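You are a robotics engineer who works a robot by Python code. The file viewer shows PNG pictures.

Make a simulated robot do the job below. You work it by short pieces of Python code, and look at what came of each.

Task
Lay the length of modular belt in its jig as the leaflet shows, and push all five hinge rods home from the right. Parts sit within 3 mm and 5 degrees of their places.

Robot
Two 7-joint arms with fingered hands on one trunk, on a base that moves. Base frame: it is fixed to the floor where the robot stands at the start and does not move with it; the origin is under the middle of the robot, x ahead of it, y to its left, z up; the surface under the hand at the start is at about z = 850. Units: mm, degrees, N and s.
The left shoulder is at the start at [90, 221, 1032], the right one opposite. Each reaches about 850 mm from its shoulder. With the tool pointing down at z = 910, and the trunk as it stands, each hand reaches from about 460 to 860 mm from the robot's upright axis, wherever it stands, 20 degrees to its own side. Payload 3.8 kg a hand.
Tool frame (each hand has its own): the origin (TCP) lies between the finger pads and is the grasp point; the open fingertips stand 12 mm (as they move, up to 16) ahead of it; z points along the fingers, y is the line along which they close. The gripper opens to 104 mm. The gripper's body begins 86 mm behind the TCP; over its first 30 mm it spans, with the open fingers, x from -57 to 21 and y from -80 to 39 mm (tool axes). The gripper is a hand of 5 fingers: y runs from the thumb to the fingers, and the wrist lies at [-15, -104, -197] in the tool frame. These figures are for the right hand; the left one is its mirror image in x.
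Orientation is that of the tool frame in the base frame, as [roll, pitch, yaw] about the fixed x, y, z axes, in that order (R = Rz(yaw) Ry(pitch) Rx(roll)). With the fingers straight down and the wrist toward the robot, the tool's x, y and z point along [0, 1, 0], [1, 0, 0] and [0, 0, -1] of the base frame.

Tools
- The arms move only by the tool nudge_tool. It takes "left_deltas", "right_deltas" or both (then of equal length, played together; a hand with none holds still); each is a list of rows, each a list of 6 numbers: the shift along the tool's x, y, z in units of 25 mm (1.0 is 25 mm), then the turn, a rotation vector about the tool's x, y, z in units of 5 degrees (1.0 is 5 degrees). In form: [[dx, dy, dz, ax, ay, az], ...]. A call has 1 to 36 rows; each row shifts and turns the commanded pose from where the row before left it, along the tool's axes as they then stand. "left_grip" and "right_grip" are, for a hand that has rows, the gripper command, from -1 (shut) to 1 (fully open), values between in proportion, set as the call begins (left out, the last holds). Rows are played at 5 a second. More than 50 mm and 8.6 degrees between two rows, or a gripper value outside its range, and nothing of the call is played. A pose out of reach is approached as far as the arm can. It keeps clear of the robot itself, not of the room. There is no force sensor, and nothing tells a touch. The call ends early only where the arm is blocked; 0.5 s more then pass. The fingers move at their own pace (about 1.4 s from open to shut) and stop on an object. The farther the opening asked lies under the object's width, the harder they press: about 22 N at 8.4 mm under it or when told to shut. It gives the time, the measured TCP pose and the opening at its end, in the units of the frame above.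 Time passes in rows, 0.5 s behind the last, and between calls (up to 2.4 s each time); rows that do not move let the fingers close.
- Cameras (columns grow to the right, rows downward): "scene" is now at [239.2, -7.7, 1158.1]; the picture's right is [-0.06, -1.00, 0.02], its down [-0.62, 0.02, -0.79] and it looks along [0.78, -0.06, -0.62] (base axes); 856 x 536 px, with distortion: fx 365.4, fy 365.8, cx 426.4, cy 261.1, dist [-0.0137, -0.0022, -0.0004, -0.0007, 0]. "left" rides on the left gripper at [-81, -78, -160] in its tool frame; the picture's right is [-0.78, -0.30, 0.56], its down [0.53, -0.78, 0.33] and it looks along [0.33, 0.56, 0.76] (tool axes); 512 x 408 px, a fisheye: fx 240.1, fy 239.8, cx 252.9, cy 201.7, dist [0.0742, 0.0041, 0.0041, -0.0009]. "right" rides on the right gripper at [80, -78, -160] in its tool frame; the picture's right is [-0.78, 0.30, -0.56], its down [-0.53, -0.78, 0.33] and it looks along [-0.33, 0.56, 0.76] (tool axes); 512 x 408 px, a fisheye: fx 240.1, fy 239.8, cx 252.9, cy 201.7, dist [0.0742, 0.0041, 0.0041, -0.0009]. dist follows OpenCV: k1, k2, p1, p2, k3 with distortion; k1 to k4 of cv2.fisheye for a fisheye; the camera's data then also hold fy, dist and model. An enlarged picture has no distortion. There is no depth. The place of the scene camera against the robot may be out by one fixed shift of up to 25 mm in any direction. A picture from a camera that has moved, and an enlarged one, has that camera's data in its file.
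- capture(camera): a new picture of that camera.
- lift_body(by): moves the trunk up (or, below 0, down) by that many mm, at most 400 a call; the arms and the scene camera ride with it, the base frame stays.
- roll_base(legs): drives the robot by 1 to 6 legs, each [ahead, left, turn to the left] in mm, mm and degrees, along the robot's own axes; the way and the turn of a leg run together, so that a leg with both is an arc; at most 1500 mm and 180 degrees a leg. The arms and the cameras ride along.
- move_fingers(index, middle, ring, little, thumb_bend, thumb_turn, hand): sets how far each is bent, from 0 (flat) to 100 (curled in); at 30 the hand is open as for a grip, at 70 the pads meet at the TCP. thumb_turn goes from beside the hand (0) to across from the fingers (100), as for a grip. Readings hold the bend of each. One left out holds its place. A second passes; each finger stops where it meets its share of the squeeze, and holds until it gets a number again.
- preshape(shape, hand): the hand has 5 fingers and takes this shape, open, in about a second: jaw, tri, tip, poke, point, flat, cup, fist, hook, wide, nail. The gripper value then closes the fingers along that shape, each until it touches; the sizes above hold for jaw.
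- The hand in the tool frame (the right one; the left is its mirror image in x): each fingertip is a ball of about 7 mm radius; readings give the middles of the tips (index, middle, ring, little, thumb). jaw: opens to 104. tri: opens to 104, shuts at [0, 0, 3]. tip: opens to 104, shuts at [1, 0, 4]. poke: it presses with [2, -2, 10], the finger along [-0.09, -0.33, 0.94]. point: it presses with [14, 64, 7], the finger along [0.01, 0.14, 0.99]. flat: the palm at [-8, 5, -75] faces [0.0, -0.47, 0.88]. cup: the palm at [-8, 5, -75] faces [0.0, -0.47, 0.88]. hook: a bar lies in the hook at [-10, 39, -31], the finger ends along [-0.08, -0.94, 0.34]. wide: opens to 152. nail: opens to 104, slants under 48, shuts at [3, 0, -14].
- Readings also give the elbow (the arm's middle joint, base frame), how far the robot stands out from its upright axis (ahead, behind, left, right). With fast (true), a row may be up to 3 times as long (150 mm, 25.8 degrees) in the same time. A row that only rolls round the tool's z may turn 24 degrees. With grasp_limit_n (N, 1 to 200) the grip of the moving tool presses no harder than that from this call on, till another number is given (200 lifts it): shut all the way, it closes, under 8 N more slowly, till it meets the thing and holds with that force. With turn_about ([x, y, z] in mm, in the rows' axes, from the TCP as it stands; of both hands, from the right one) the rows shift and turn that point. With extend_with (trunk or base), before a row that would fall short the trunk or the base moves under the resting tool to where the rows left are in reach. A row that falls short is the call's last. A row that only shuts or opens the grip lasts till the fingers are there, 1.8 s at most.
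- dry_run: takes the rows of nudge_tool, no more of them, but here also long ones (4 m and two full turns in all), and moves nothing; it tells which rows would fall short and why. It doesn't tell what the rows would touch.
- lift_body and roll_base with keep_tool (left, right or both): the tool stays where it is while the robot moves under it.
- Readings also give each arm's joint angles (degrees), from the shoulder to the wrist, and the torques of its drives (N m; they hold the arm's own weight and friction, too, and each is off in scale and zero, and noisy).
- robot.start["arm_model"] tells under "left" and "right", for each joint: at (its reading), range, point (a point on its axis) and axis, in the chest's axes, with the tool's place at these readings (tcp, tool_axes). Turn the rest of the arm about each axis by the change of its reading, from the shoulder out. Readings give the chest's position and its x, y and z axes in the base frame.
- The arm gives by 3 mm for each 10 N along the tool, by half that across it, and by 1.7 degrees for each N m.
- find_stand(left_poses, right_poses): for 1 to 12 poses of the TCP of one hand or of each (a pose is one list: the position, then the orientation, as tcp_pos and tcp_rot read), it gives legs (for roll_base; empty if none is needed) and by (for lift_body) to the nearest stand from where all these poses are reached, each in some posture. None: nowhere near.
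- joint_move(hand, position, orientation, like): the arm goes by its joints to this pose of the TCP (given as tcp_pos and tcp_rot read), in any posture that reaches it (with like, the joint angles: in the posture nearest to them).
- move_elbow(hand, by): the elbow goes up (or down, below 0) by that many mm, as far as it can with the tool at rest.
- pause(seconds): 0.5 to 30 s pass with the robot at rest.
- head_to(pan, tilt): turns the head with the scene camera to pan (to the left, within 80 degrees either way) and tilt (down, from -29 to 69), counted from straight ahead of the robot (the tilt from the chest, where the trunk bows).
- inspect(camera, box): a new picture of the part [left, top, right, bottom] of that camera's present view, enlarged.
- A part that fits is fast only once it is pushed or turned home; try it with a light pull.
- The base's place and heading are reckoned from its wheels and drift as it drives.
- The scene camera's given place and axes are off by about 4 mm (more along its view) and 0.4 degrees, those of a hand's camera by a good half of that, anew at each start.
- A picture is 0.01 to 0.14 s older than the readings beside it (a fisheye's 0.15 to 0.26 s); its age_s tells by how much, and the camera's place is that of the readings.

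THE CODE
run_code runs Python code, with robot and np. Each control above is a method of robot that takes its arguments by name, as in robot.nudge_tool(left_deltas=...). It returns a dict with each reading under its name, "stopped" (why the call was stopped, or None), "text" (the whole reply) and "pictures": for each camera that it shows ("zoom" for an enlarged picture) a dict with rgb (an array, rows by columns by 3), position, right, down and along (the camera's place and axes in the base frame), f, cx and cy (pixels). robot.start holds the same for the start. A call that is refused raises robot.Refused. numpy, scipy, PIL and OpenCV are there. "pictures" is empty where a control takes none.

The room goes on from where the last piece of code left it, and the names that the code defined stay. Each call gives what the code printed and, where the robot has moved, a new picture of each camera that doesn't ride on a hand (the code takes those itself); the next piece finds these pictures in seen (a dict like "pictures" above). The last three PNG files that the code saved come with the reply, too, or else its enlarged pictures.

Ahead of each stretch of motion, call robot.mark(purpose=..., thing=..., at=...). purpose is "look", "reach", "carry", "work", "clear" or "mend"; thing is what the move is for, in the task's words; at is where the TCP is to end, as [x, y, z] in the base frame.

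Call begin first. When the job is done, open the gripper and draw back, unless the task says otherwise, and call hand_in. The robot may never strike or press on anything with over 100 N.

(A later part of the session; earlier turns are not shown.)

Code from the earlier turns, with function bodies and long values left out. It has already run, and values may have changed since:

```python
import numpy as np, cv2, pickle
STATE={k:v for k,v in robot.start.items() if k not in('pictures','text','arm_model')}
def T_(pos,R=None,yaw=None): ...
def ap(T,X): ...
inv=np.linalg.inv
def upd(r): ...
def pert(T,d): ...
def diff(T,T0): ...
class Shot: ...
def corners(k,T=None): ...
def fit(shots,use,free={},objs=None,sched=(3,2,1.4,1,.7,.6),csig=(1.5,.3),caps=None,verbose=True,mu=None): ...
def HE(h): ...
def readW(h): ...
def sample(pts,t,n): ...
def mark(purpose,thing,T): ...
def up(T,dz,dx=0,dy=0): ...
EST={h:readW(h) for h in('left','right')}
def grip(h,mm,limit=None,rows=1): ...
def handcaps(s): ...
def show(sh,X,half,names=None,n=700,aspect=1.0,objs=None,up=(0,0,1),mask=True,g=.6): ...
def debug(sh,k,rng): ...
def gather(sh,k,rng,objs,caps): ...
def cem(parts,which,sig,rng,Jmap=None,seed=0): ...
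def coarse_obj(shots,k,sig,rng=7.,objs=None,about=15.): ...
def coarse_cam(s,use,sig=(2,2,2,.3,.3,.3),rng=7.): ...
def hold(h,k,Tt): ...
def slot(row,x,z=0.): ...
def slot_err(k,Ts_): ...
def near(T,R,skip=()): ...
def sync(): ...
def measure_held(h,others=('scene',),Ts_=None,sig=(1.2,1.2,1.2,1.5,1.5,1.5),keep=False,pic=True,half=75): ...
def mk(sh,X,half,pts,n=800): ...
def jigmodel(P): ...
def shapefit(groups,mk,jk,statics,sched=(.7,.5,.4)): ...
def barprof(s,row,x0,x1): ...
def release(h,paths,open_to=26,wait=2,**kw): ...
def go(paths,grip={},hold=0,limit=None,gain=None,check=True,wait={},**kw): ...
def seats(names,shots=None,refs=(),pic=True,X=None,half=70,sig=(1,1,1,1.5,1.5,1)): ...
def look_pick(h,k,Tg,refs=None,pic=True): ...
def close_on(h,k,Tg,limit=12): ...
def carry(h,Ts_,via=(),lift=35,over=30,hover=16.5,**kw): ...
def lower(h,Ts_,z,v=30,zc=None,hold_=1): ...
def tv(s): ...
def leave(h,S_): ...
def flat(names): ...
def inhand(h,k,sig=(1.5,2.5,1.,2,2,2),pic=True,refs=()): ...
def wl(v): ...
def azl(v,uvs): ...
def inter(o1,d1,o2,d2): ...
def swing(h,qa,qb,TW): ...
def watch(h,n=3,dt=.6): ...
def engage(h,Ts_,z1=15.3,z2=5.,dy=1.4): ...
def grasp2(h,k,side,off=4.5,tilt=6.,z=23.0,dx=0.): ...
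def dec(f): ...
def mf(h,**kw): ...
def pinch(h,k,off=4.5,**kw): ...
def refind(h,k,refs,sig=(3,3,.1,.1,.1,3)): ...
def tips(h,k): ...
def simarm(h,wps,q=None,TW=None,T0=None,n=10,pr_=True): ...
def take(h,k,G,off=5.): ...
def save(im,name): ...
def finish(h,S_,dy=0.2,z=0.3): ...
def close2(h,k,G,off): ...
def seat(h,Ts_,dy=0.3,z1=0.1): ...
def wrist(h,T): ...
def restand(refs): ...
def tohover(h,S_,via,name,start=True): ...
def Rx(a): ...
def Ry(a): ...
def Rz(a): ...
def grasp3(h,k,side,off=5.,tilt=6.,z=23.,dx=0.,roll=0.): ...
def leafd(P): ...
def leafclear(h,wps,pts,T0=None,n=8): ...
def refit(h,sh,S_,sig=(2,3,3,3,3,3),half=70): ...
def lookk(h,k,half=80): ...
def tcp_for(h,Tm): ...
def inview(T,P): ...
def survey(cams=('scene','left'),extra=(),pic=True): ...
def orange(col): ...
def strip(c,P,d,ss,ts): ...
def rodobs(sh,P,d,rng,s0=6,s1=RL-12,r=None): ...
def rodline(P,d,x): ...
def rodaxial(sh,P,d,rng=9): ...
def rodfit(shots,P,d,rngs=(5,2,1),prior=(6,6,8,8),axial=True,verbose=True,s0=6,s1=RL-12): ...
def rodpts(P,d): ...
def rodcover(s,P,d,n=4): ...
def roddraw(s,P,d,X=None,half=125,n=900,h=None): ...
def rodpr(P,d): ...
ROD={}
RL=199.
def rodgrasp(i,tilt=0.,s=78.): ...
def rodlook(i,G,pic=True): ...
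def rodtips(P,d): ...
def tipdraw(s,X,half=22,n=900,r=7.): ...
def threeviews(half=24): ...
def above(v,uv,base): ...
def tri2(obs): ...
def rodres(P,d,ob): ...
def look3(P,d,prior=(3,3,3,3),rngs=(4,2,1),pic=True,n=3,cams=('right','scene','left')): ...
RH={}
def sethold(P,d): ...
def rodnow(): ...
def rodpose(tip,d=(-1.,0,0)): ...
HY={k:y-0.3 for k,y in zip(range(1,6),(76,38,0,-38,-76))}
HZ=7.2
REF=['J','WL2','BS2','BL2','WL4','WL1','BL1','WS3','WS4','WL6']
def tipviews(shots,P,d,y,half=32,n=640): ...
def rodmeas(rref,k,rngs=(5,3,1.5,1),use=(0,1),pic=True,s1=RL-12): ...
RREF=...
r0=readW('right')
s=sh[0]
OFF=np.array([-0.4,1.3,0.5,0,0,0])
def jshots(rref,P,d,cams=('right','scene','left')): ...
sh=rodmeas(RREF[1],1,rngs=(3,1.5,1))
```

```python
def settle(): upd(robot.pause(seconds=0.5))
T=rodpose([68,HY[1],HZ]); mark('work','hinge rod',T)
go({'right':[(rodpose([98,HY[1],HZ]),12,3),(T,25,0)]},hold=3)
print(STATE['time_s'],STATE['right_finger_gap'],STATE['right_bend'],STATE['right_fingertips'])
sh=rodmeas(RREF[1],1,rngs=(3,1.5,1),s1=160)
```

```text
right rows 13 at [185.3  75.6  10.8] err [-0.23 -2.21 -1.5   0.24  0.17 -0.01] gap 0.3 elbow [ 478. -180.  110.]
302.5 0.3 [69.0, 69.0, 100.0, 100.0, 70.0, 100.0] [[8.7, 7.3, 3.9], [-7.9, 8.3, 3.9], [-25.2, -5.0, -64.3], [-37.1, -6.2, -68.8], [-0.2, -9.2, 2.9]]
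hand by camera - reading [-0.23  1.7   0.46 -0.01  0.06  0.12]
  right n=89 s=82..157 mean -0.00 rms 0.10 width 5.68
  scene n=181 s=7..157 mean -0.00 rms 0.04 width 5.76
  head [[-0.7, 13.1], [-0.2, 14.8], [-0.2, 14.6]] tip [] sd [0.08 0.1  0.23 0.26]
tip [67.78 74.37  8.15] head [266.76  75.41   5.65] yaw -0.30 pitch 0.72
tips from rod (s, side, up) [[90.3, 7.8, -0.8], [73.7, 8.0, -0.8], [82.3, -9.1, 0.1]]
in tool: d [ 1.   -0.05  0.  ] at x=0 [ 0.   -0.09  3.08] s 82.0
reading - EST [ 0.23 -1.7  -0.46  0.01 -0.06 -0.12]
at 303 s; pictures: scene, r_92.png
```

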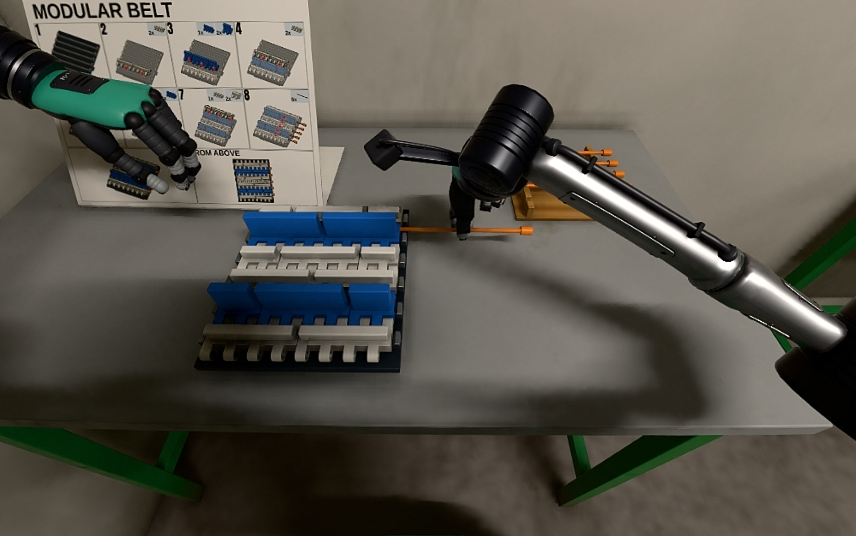

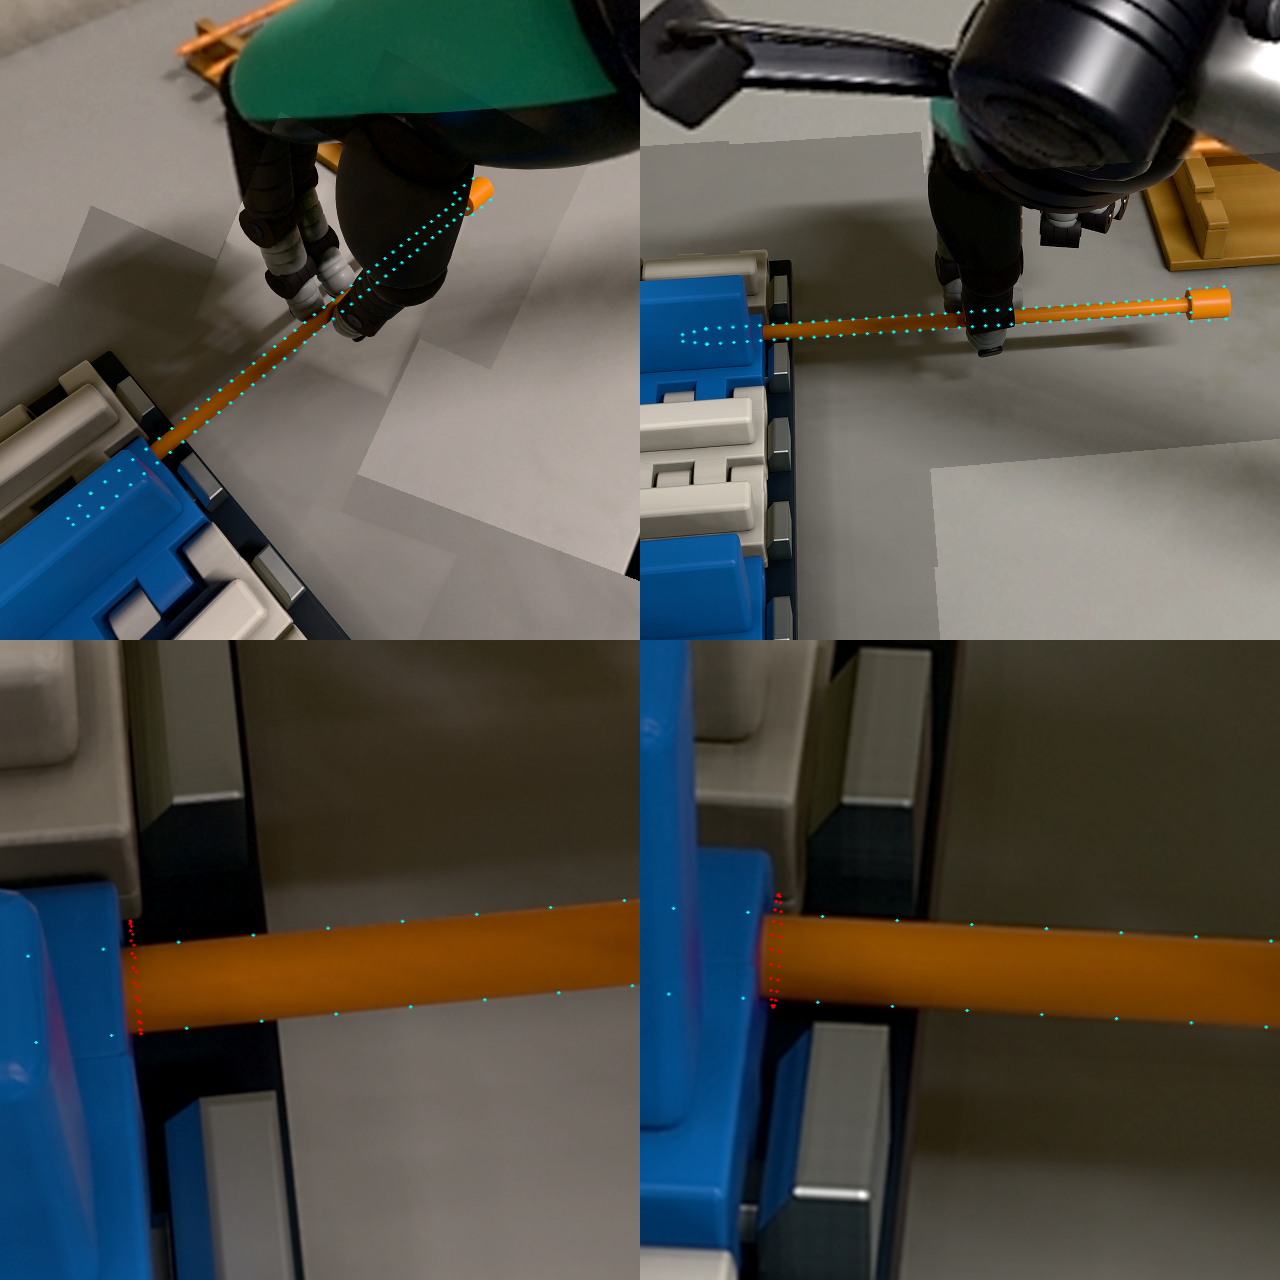

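```python
RH['d']=np.array([1,-.052,.004]); RH['d']/=np.linalg.norm(RH['d']); RH['P']=np.array([0,0.05,3.35])-RH['d']*82
T=rodpose([14,HY[1]-.1,HZ]); mark('work','hinge rod',T); print(T[:3,3])
go({'right':[(rodpose([60,HY[1]-.1,HZ]),30,3),(T,35,0)]},hold=3)
print(STATE['time_s'],STATE['right_finger_gap'],STATE['right_bend'],STATE['right_fingertips'])
sh=rodmeas(RREF[1],1,rngs=(3,1.5,1),s1=108)
```

```text
[131.01  75.55  10.55]
right rows 12 at [131.   75.6  10.5] err [-0.04 -0.24  1.65  0.22  0.16  0.19] gap 0.4 elbow [ 428. -161.  114.]
305.0 0.4 [68.0, 69.0, 100.0, 100.0, 70.0, 100.0] [[9.4, 7.0, 5.2], [-7.9, 8.3, 3.9], [-25.2, -5.0, -64.3], [-37.1, -6.2, -68.8], [1.3, -8.5, 3.6]]
hand by camera - reading [ 0.63  1.65 -1.14  0.02  0.08  0.  ]
  right n=31 s=82..99 mean -0.02 rms 0.20 width 5.71
  scene n=116 s=7..104 mean -0.01 rms 0.04 width 5.77
  head [[0.5, 15.2], [0.5, 15.1]] tip [] sd [0.11 0.14 1.24 1.22]
tip [14.1  76.89  6.15] head [213.09  77.78   7.2 ] yaw -0.26 pitch -0.30
tips from rod (s, side, up) [[90.6, 7.1, -0.7], [73.2, 7.4, 0.3], [83.3, -8.9, 0.7]]
in tool: d [ 1.   -0.05  0.01] at x=0 [0.   0.44 4.3 ] s 81.5
reading - EST [-0.63 -1.65  1.14 -0.02 -0.08 -0.  ]
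at 305 s; pictures: scene, r_93.png
```

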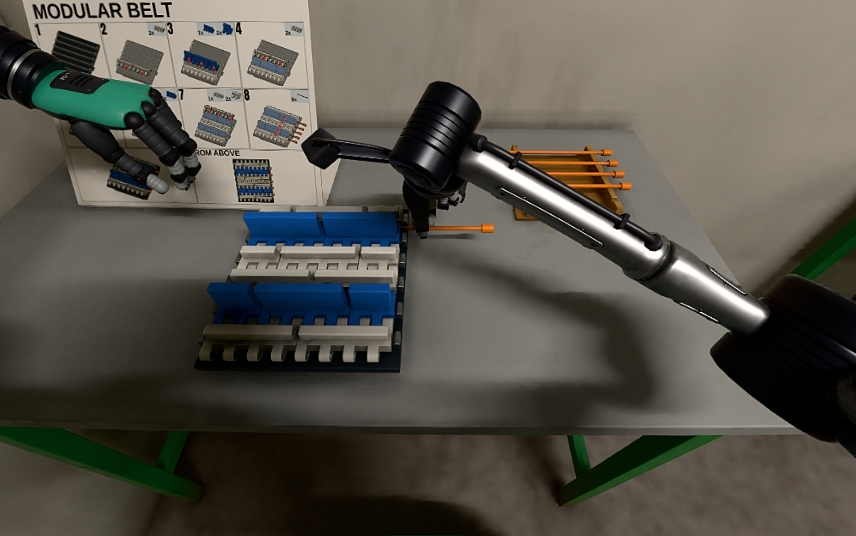

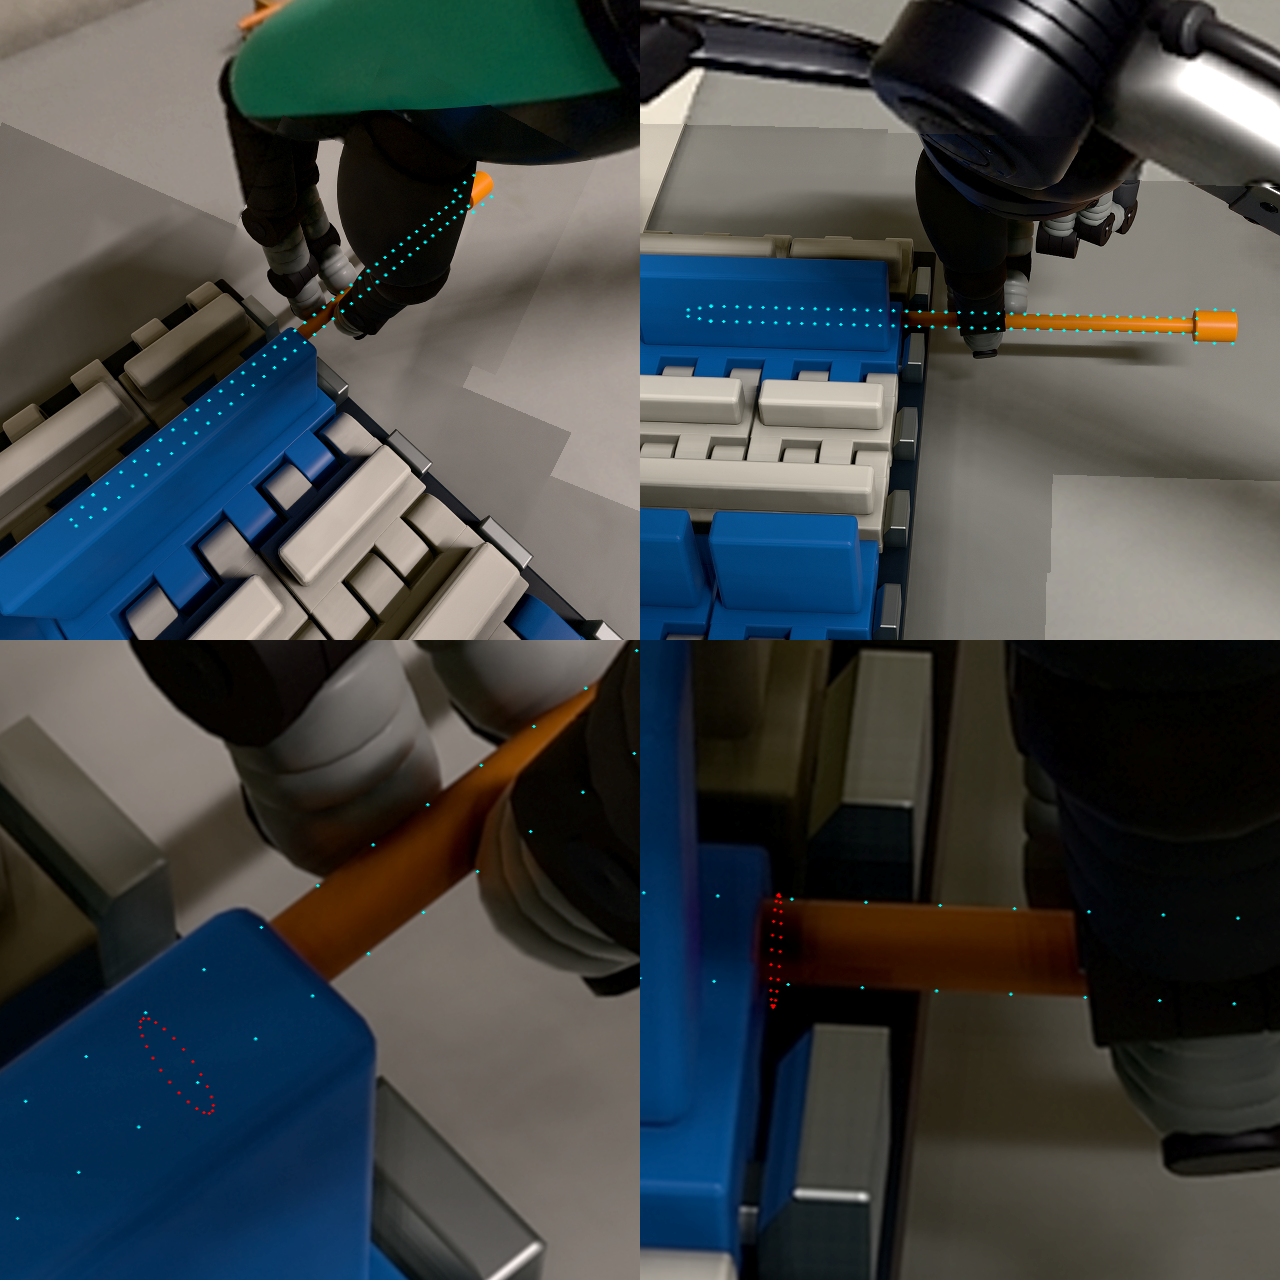

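```python
XA=np.array([-1.,0,0])
for i,y in zip((2,3,4,5),(205.6,238.8,272.,305.)): ROD[i]=(np.array([460.,y,-17.1]),XA)
def nextrod(i,tilt=0.,s=78.):
    E=EST['right']; G=rodgrasp(i,tilt,s=s); A=up(E,26,3,0); mark('clear','hinge rod',A)
    go({'right':[(A,70,0)]},grip={'right':18},wait={'right':2})
    mark('reach','hinge rod',G)
    go({'right':[(up(G,42),200,35),(up(G,12),70,5),(G,35,0)]},hold=3); return G
print(dec(sample)[:700])
EST['right']=pert(readW('right'),[0,0.7,-0.8,0,0,0])
print(diff(EST['right'],readW('right')))
```

```text
l0 ->out; 
 np .linspace|self 0 t -1 [] n 1 + (3) 1 None binary_ get_ite for_ite ->tt; 
 min np .searchsorted|self t, tt 'right' (3) 1 - len pts (1) 2 - (2) ->i, out; .append|self interp pts, i [] pts, i 1 + [] np .clip|self tt, t i [] - max t, i 1 + [] t, i [] - 1e-09 (2) / 0 1 (3) (3) (1) pop_top jump_ba 
 end_for pop_top 
 out return_
[ 0.   0.7 -0.8  0.   0.   0. ]
at 305 s; pictures: none, as the robot has not moved
```

```python
G=nextrod(2)
def rackcheck(i):
    s3=threeviews()
    for s in s3: rodcover(s,*ROD[i],n=3)
    Pr,dr=rodfit(s3,*ROD[i],rngs=(4,2,1),prior=(3,.4,3,.1)); print(rodpr(Pr,dr)); rodtips(Pr,dr)
    print('reading',readW('right')[:3,3].round(1),'EST',EST['right'][:3,3].round(1),STATE['right_finger_gap'],STATE['right_fingertips'])
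    return Pr,dr,s3
Pr,dr,s3=rackcheck(2)
```

```text
right rows 5 at [134.   76.   37.4] err [ 0.36  0.86 -1.1  -0.    0.   -0.1 ] gap 17.3 elbow [ 427. -157.  123.]
right rows 16 at [382.  205.8 -13.5] err [ 1.97 -1.97 -0.1  -0.2  -0.2  -0.39] gap 17.4 elbow [ 529. -195.  139.]
  right n=76 s=54..184 mean -0.05 rms 0.12 width 5.89
  scene n=189 s=7..184 mean -0.08 rms 0.23 width 5.76
  left n=133 s=9..184 mean 0.18 rms 0.34 width 5.78
  head [[0.2, 14.1], [0.2, 14.2]] tip [-1.2, -0.4] sd [0.06 0.07 0.11 0.12]
tip [261.14 206.86 -17.66] head [460.14 207.01 -17.92] yaw -0.04 pitch 0.07
tips from rod (s, side, up) [[85.3, 14.2, 0.0], [68.9, 13.4, -0.4], [76.6, -19.9, 1.4]]
reading [384.  203.8 -13.6] EST [383.  204.8 -13.5] 17.4 [[8.2, 16.3, 4.2], [-8.2, 15.6, 4.7], [-24.1, -6.8, -56.2], [-35.7, -8.1, -61.6], [-0.6, -17.8, 2.9]]
at 311 s; pictures: scene, tp_94.png
```

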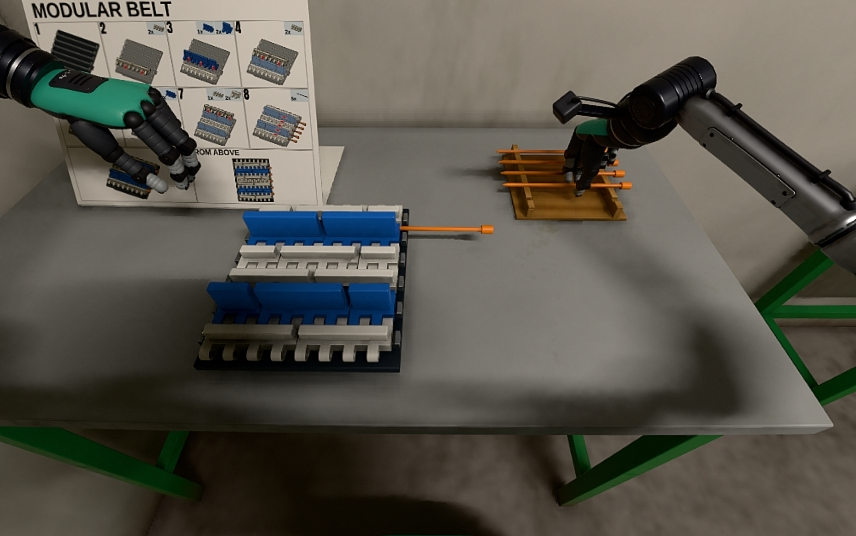

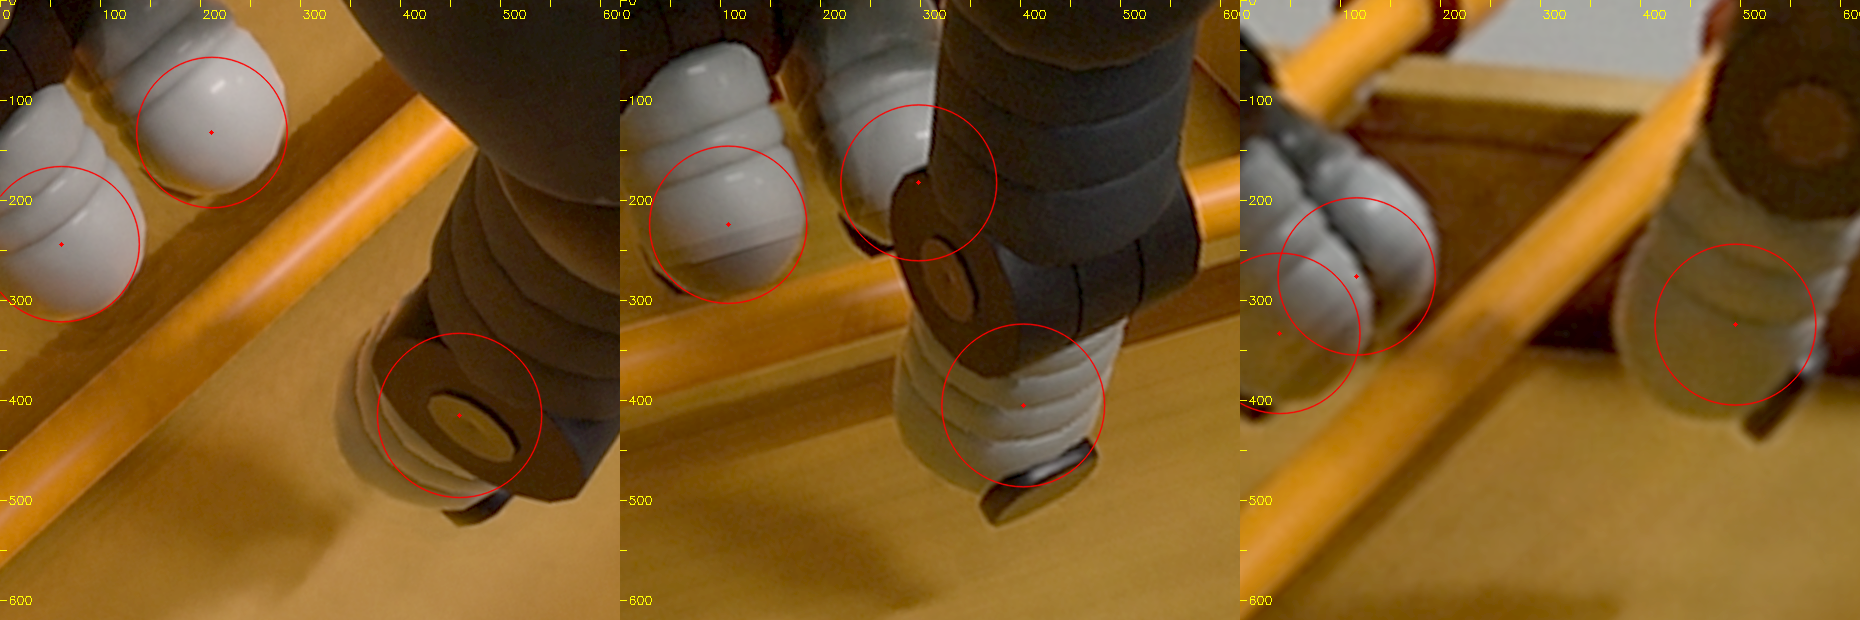

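```python
def pinchrod(i,Pr,dr):
    ROD[i]=(Pr,dr); E=EST['right']; Q=ap(inv(E),Pr); q=E[:3,:3].T@dr; c=Q-q*Q[0]/q[0]; e=c-np.array([0,0.1,3.7]); e[0]=0; print('off in tool',e.round(2))
    T=E@T_(e); mark('reach','hinge rod',T)
    if np.abs(e).max()>1.0: go({'right':[(T,15,0)]},grip={'right':13})
    grip('right',0,limit=5,rows=1)
pinchrod(2,Pr,dr)
Pr,dr,s3=rackcheck(2)
```

```text
off in tool [0.   2.05 0.57]
right rows 2 at [383.  206.9 -14.1] err [-0.16  0.62  0.82 -0.1  -0.1  -0.19] gap 16.1 elbow [ 532. -197.  137.]
t 312.9 gap 0.0 [67.0, 69.0, 96.0, 97.0, 70.0, 100.0] [[9.3, 6.9, 4.6], [-8.8, 7.0, 5.4], [-25.5, -7.7, -57.5], [-36.1, -7.5, -62.9], [0.1, -9.3, 4.1]]
  right n=81 s=67..184 mean -0.11 rms 0.28 width 5.90
  scene n=170 s=7..184 mean -0.12 rms 0.24 width 5.57
  left n=126 s=17..184 mean 0.42 rms 0.49 width 5.92
  head [[-0.6, 13.5], [-0.0, 14.6], [0.0, 14.5]] tip [-1.1, -0.5] sd [0.07 0.07 0.1  0.09]
tip [261.7  204.79 -17.63] head [460.69 206.77 -17.96] yaw -0.57 pitch 0.09
tips from rod (s, side, up) [[86.9, 7.9, -0.9], [68.8, 7.7, -1.7], [77.9, -8.4, -0.4]]
reading [382.9 207.4 -13.3] EST [383.  206.9 -14.1] 0.0 [[9.3, 6.9, 4.6], [-8.8, 7.0, 5.4], [-25.5, -7.7, -57.5], [-36.1, -7.5, -62.9], [0.1, -9.3, 4.1]]
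at 313 s; pictures: scene, tp_95.png
```

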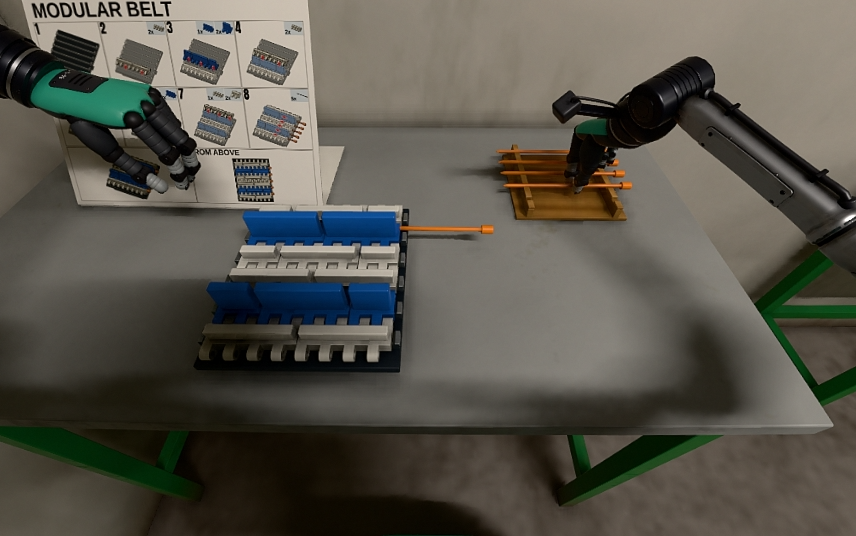

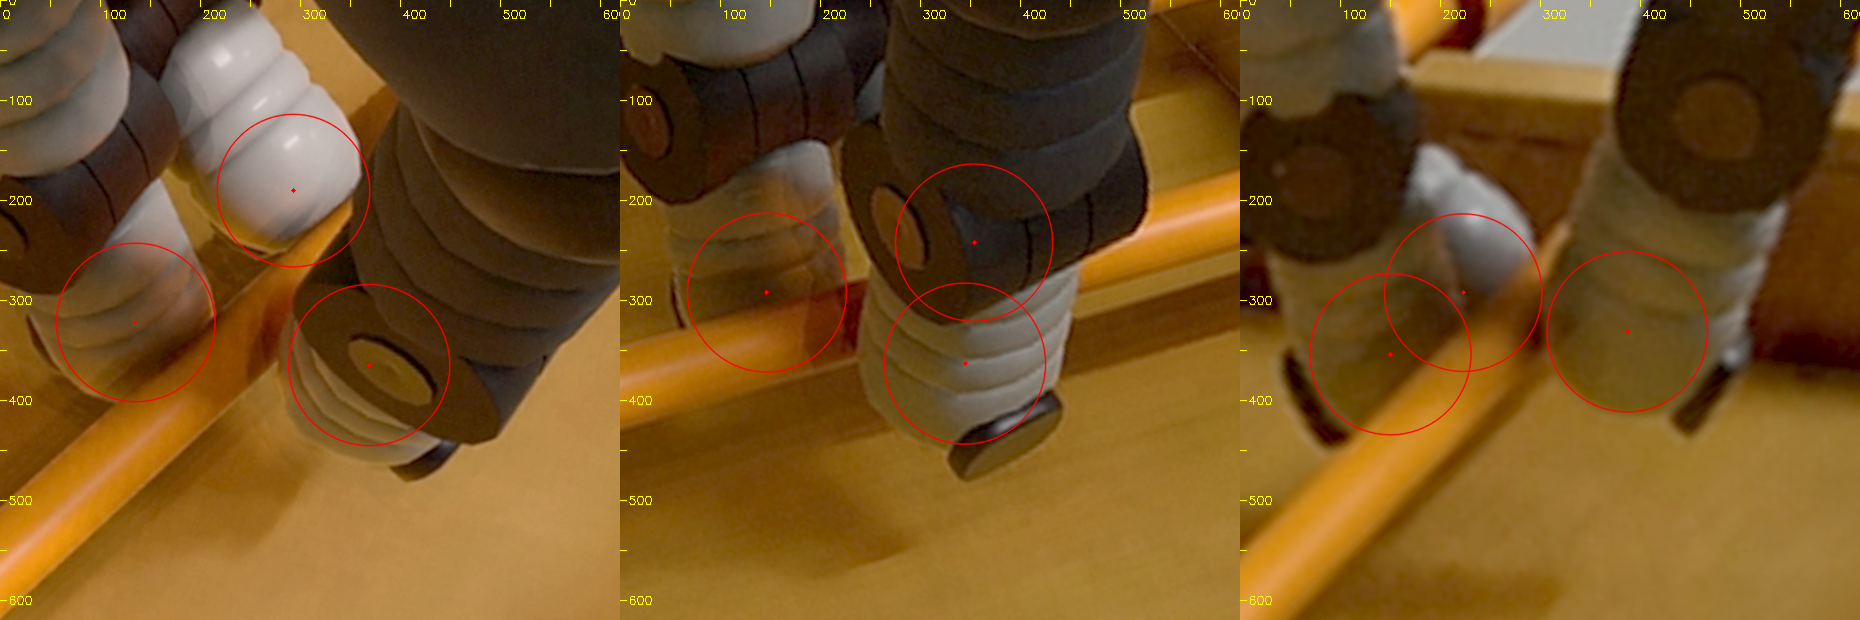

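```python
settle()
Pr,dr,s3=rackcheck(2); print(STATE['right_bend'])
```

```text
right n=66 s=79..184 mean -0.04 rms 0.17 width 5.90
  scene n=174 s=7..184 mean -0.06 rms 0.21 width 5.70
  left n=100 s=19..184 mean 0.17 rms 0.41 width 5.93
  head [[-0.9, 13.5], [-0.2, 14.3], [-0.2, 14.2]] tip [-1.2, -0.6] sd [0.06 0.07 0.09 0.08]
tip [261.78 207.15 -17.97] head [460.78 206.59 -18.18] yaw 0.16 pitch 0.06
tips from rod (s, side, up) [[87.1, 6.9, -0.7], [69.0, 7.0, -1.4], [78.4, -8.5, 0.3]]
reading [383.  207.4 -13.2] EST [383.  206.9 -14.1] 0.0 [[9.3, 6.9, 4.6], [-8.8, 7.0, 5.4], [-24.6, -7.7, -61.2], [-35.5, -8.1, -67.2], [0.6, -8.5, 3.7]]
[68.0, 69.0, 99.0, 100.0, 70.0, 100.0]
at 313 s; pictures: scene, tp_96.png
```

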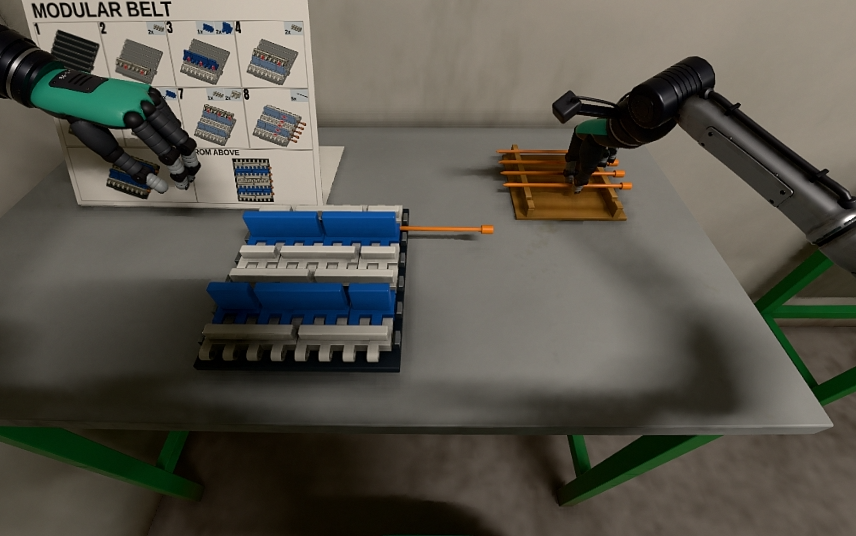

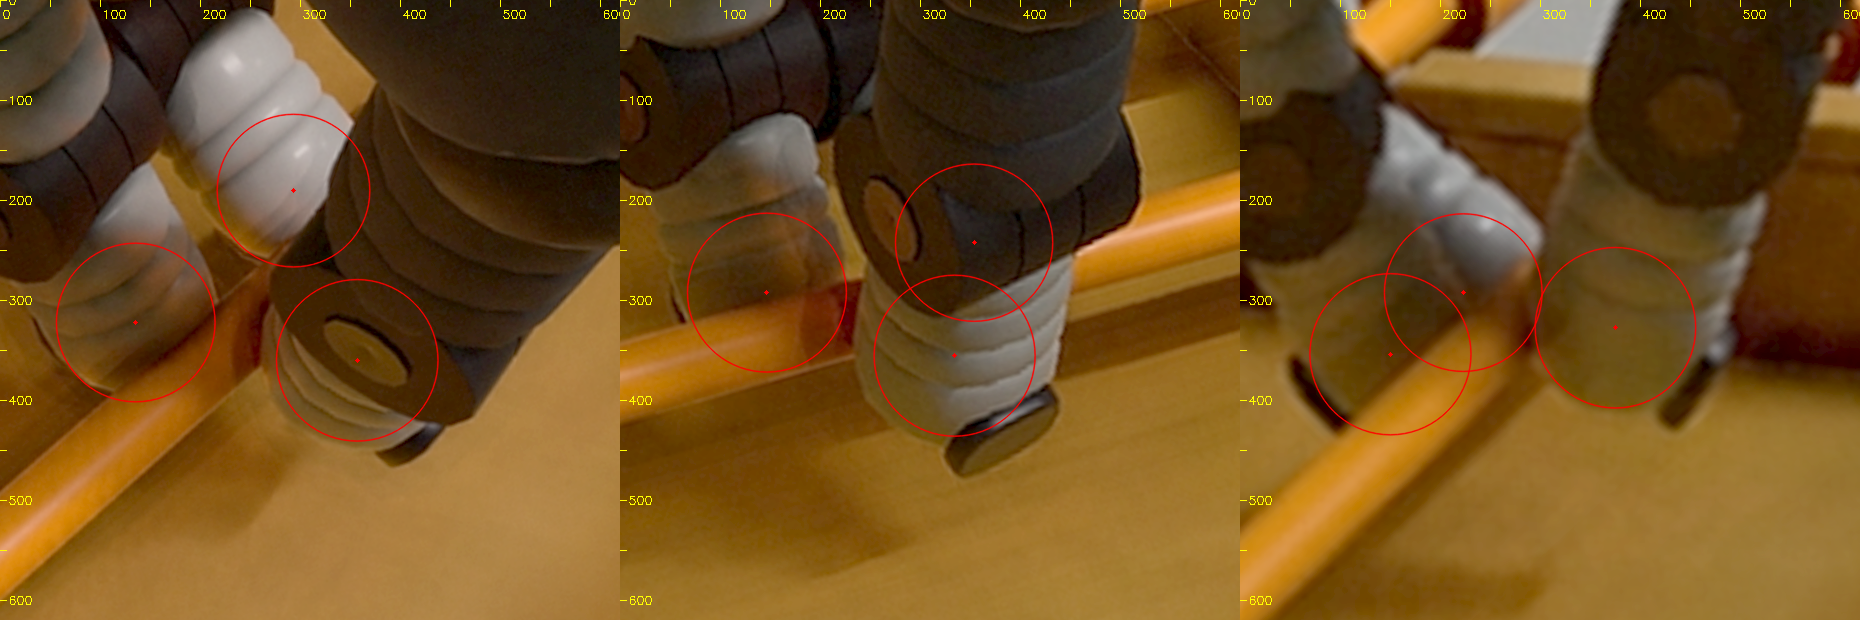

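```python
def carryrod(k,Pr,dr,yaw=-2.):
    sethold(Pr,dr); c=RH['P']-RH['d']*RH['P'][0]/RH['d'][0]; s_=-RH['P'][0]/RH['d'][0]
    RH['d']=np.array([1,np.radians(yaw),0]); RH['d']/=np.linalg.norm(RH['d']); RH['P']=c-RH['d']*s_
    T=pert(rodpose([118,HY[k],HZ]),-OFF*.5); E=EST['right']; mark('carry','hinge rod',T)
    go({'right':[(up(E,14),45,4),(up(E,50,-8,-14),120,20),(up(T,32,8,6),190,18),(T,70,0)]},hold=3)
    print(STATE['time_s'],STATE['right_finger_gap'],STATE['right_bend'],STATE['right_fingertips'])
carryrod(2,Pr,dr,yaw=-1.)
sh=rodmeas(RREF[2],2)
```

```text
in tool: d [ 1. -0. -0.] at x=0 [ 0.   -0.04  3.98] s 77.8
right rows 15 at [239.4  37.1  10.9] err [ 0.36 -0.26 -0.23 -0.4  -0.19  0.21] gap 0.0 elbow [ 530. -216.  113.]
316.5 0.0 [68.0, 70.0, 100.0, 100.0, 70.0, 100.0] [[9.3, 6.9, 4.6], [-8.7, 6.4, 5.5], [-24.8, -5.0, -63.7], [-36.7, -6.3, -70.4], [1.5, -8.6, 4.3]]
hand by camera - reading [-0.67  0.44  0.34  0.02  0.09 -0.01]
  right n=97 s=7..184 mean -0.01 rms 0.09 width 5.82
  scene n=158 s=7..184 mean -0.00 rms 0.03 width 5.77
  head [[-1.2, 13.6], [-1.3, 13.5], [-0.4, 14.7], [-0.4, 14.6]] tip [-0.4, -0.3, -0.2, -0.2, -0.2, -0.2] sd [0.09 0.12 0.2  0.24]
tip [118.48  45.02  10.25] head [316.95  31.94   3.79] yaw 3.77 pitch 1.86
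tips from rod (s, side, up) [[87.7, 6.6, -0.3], [69.7, 7.0, -0.5], [79.1, -8.5, 0.4]]
in tool: d [ 1.    0.05 -0.03] at x=0 [ 0.   -0.17  4.72] s 78.0
reading - EST [ 0.67 -0.44 -0.34 -0.02 -0.09  0.01]
at 317 s; pictures: scene, r_97.png
```

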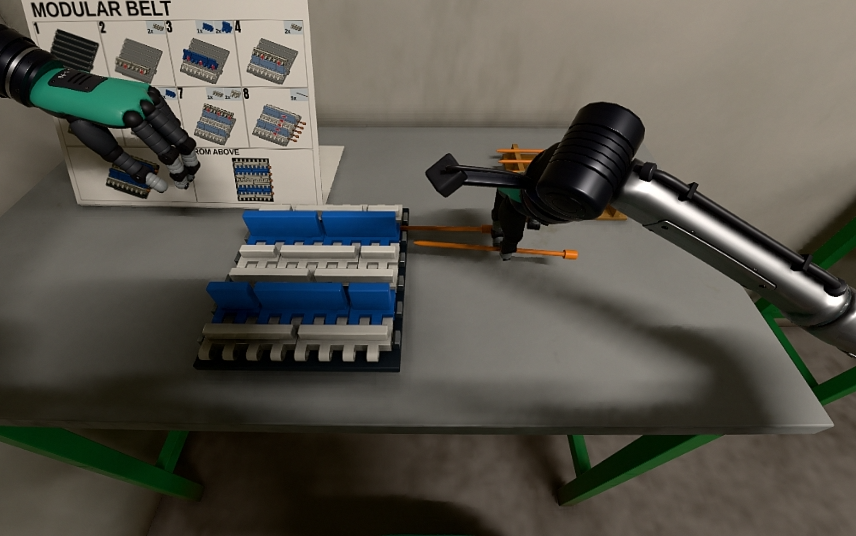

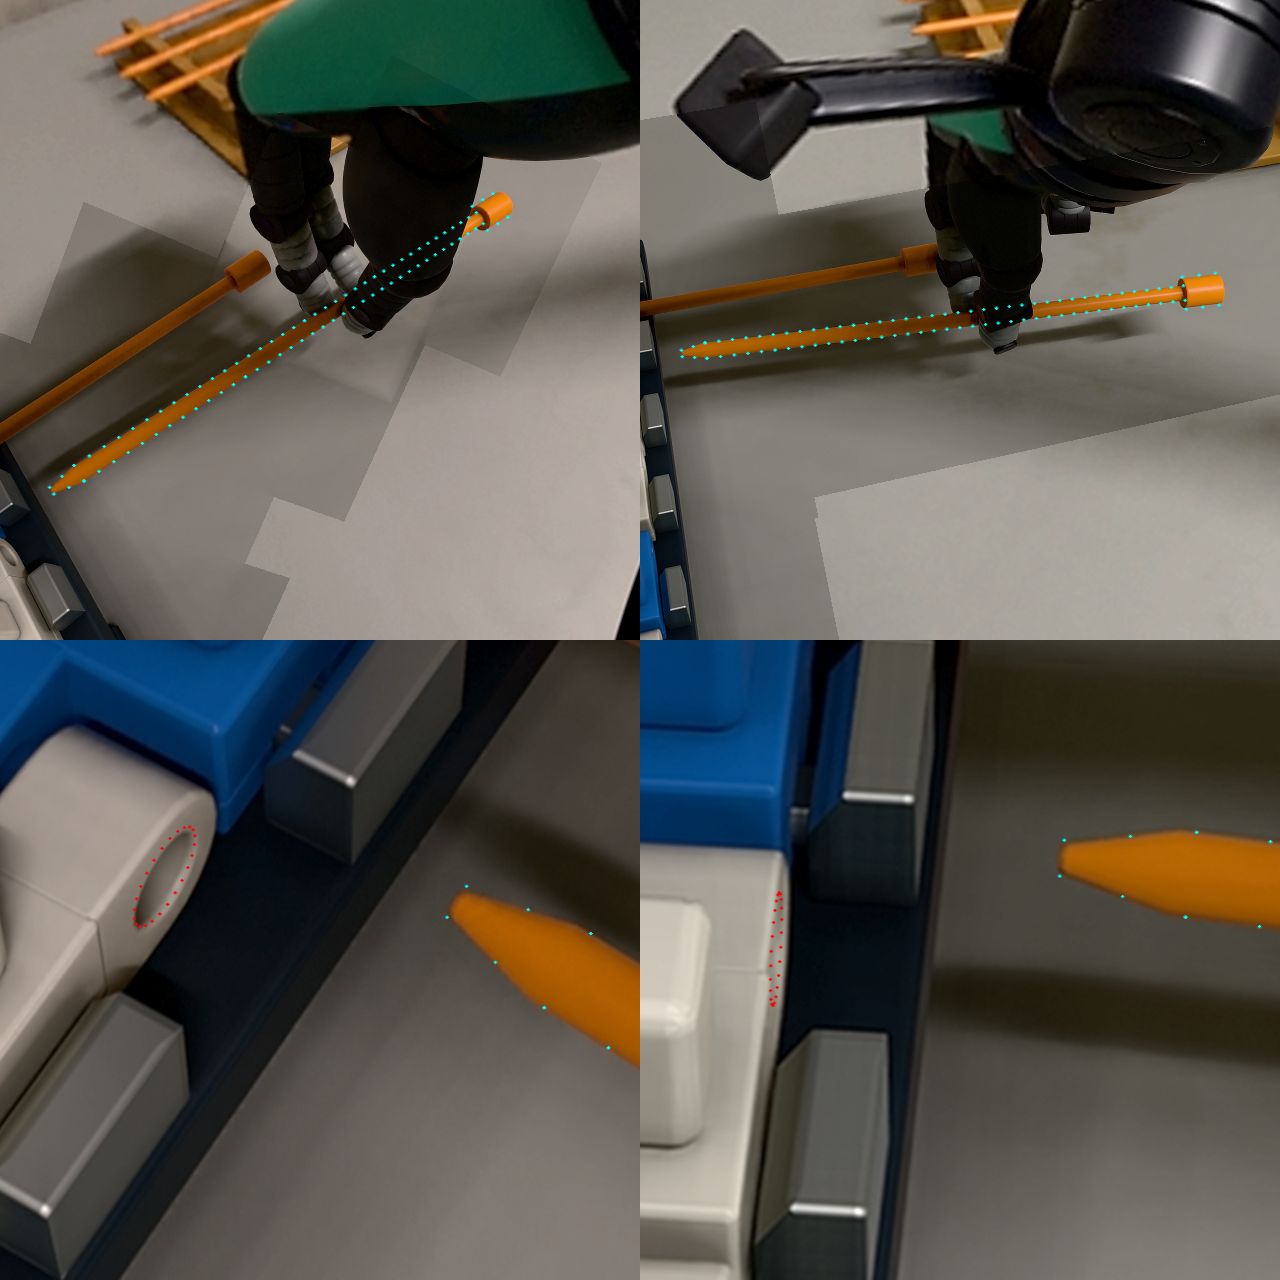

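```python
def tomouth(k):
    T=rodpose([103,HY[k],HZ]); mark('carry','hinge rod',T)
    go({'right':[(rodpose([112,HY[k],HZ]),35,5),(T,22,0)]},hold=3)
    print(STATE['time_s'],STATE['right_finger_gap'],STATE['right_bend'],STATE['right_fingertips'])
    return rodmeas(RREF[k],k,rngs=(4,2,1))
sh=tomouth(2)
```

```text
right rows 9 at [223.8  37.9  11.9] err [ 0.56 -0.61  1.18 -0.01  0.19 -0.35] gap 0.0 elbow [ 520. -206.  111.]
318.4 0.0 [68.0, 70.0, 100.0, 100.0, 70.0, 100.0] [[9.3, 6.9, 4.6], [-8.7, 6.4, 5.5], [-24.8, -5.0, -63.7], [-36.7, -6.3, -70.4], [-0.2, -10.0, 3.2]]
hand by camera - reading [-0.59  1.48 -1.3   0.05  0.06  0.04]
  right n=108 s=9..184 mean -0.00 rms 0.09 width 5.69
  scene n=185 s=7..184 mean -0.00 rms 0.02 width 5.77
  head [[0.7, 13.0], [0.5, 14.6], [0.5, 14.5]] tip [-0.1, -0.2, 0.0, 0.3, 0.3, 0.1, 0.3, 0.2, 0.2] sd [0.1  0.13 0.2  0.25]
tip [102.7   38.34   7.74] head [301.69  37.64   8.65] yaw 0.20 pitch -0.26
tips from rod (s, side, up) [[87.4, 7.3, -1.3], [69.4, 7.7, -1.8], [77.1, -9.1, 0.3]]
in tool: d [ 1.    0.05 -0.03] at x=0 [ 0.   -0.83  3.51] s 77.8
reading - EST [ 0.59 -1.48  1.3  -0.05 -0.06 -0.04]
at 318 s; pictures: scene, r_98.png
```

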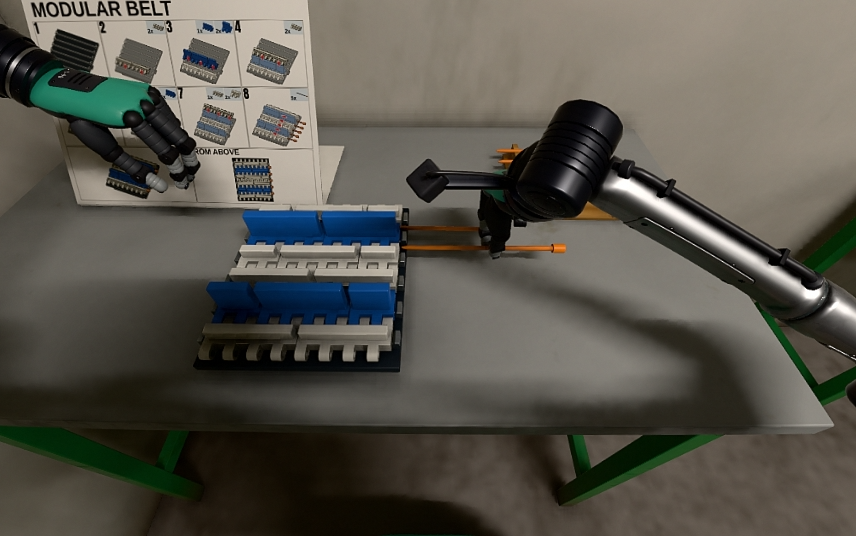

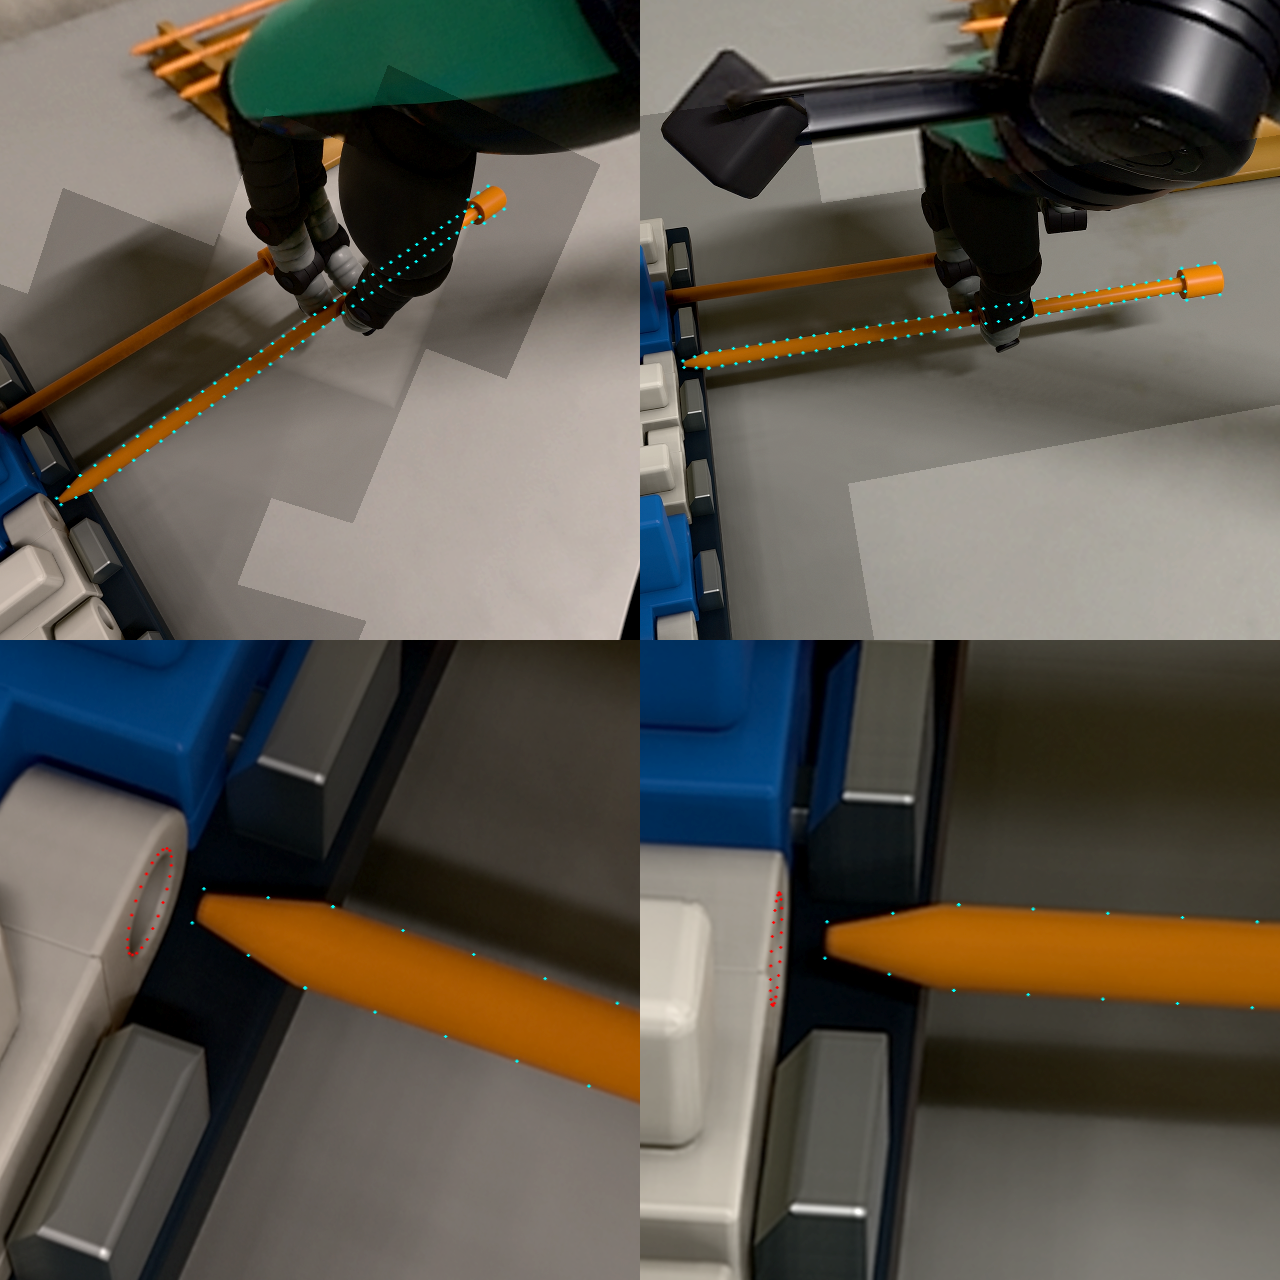

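```python
def feed(k,dy=0.,dz=0.):
    L_=RL+RH['P'][0]/RH['d'][0]; T=rodpose([131-L_,HY[k]+dy,HZ+dz]); mark('work','hinge rod',T)
    go({'right':[(rodpose([97,HY[k]+dy,HZ+dz]),14,3),(rodpose([70,HY[k]+dy,HZ+dz]),28,3),(T,40,0)]},hold=3)
    print(STATE['time_s'],STATE['right_finger_gap'],STATE['right_bend'],STATE['right_fingertips'])
    return rodmeas(RREF[k],k,rngs=(3,1.5,1),s1=106)
sh=feed(2,-.2,.2)
```

```text
right rows 19 at [130.9  38.3  10.9] err [ 0.55 -0.94 -0.8  -0.01 -0.33 -0.24] gap 0.0 elbow [ 440. -172.  104.]
322.3 0.0 [68.0, 70.0, 100.0, 100.0, 70.0, 100.0] [[8.7, 6.4, 3.2], [-8.7, 6.4, 5.5], [-24.8, -5.0, -63.7], [-36.7, -6.3, -70.4], [-0.2, -10.0, 3.2]]
hand by camera - reading [ 0.22  0.76  0.34 -0.02  0.11 -0.01]
  right n=46 s=9..104 mean -0.05 rms 0.16 width 5.68
  scene n=122 s=7..104 mean 0.00 rms 0.06 width 5.81
  head [[0.9, 12.5], [0.0, 15.2], [0.1, 15.1]] tip [] sd [0.1  0.15 1.01 1.11]
tip [10.52 38.16  6.48] head [209.51  36.65   7.19] yaw 0.44 pitch -0.21
tips from rod (s, side, up) [[86.8, 6.8, 0.1], [69.4, 7.8, -1.8], [77.1, -9.1, 0.3]]
in tool: d [ 1.    0.05 -0.03] at x=0 [ 0.   -0.91  3.53] s 77.7
reading - EST [-0.22 -0.76 -0.34  0.02 -0.11  0.01]
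at 322 s; pictures: scene, r_99.png
```

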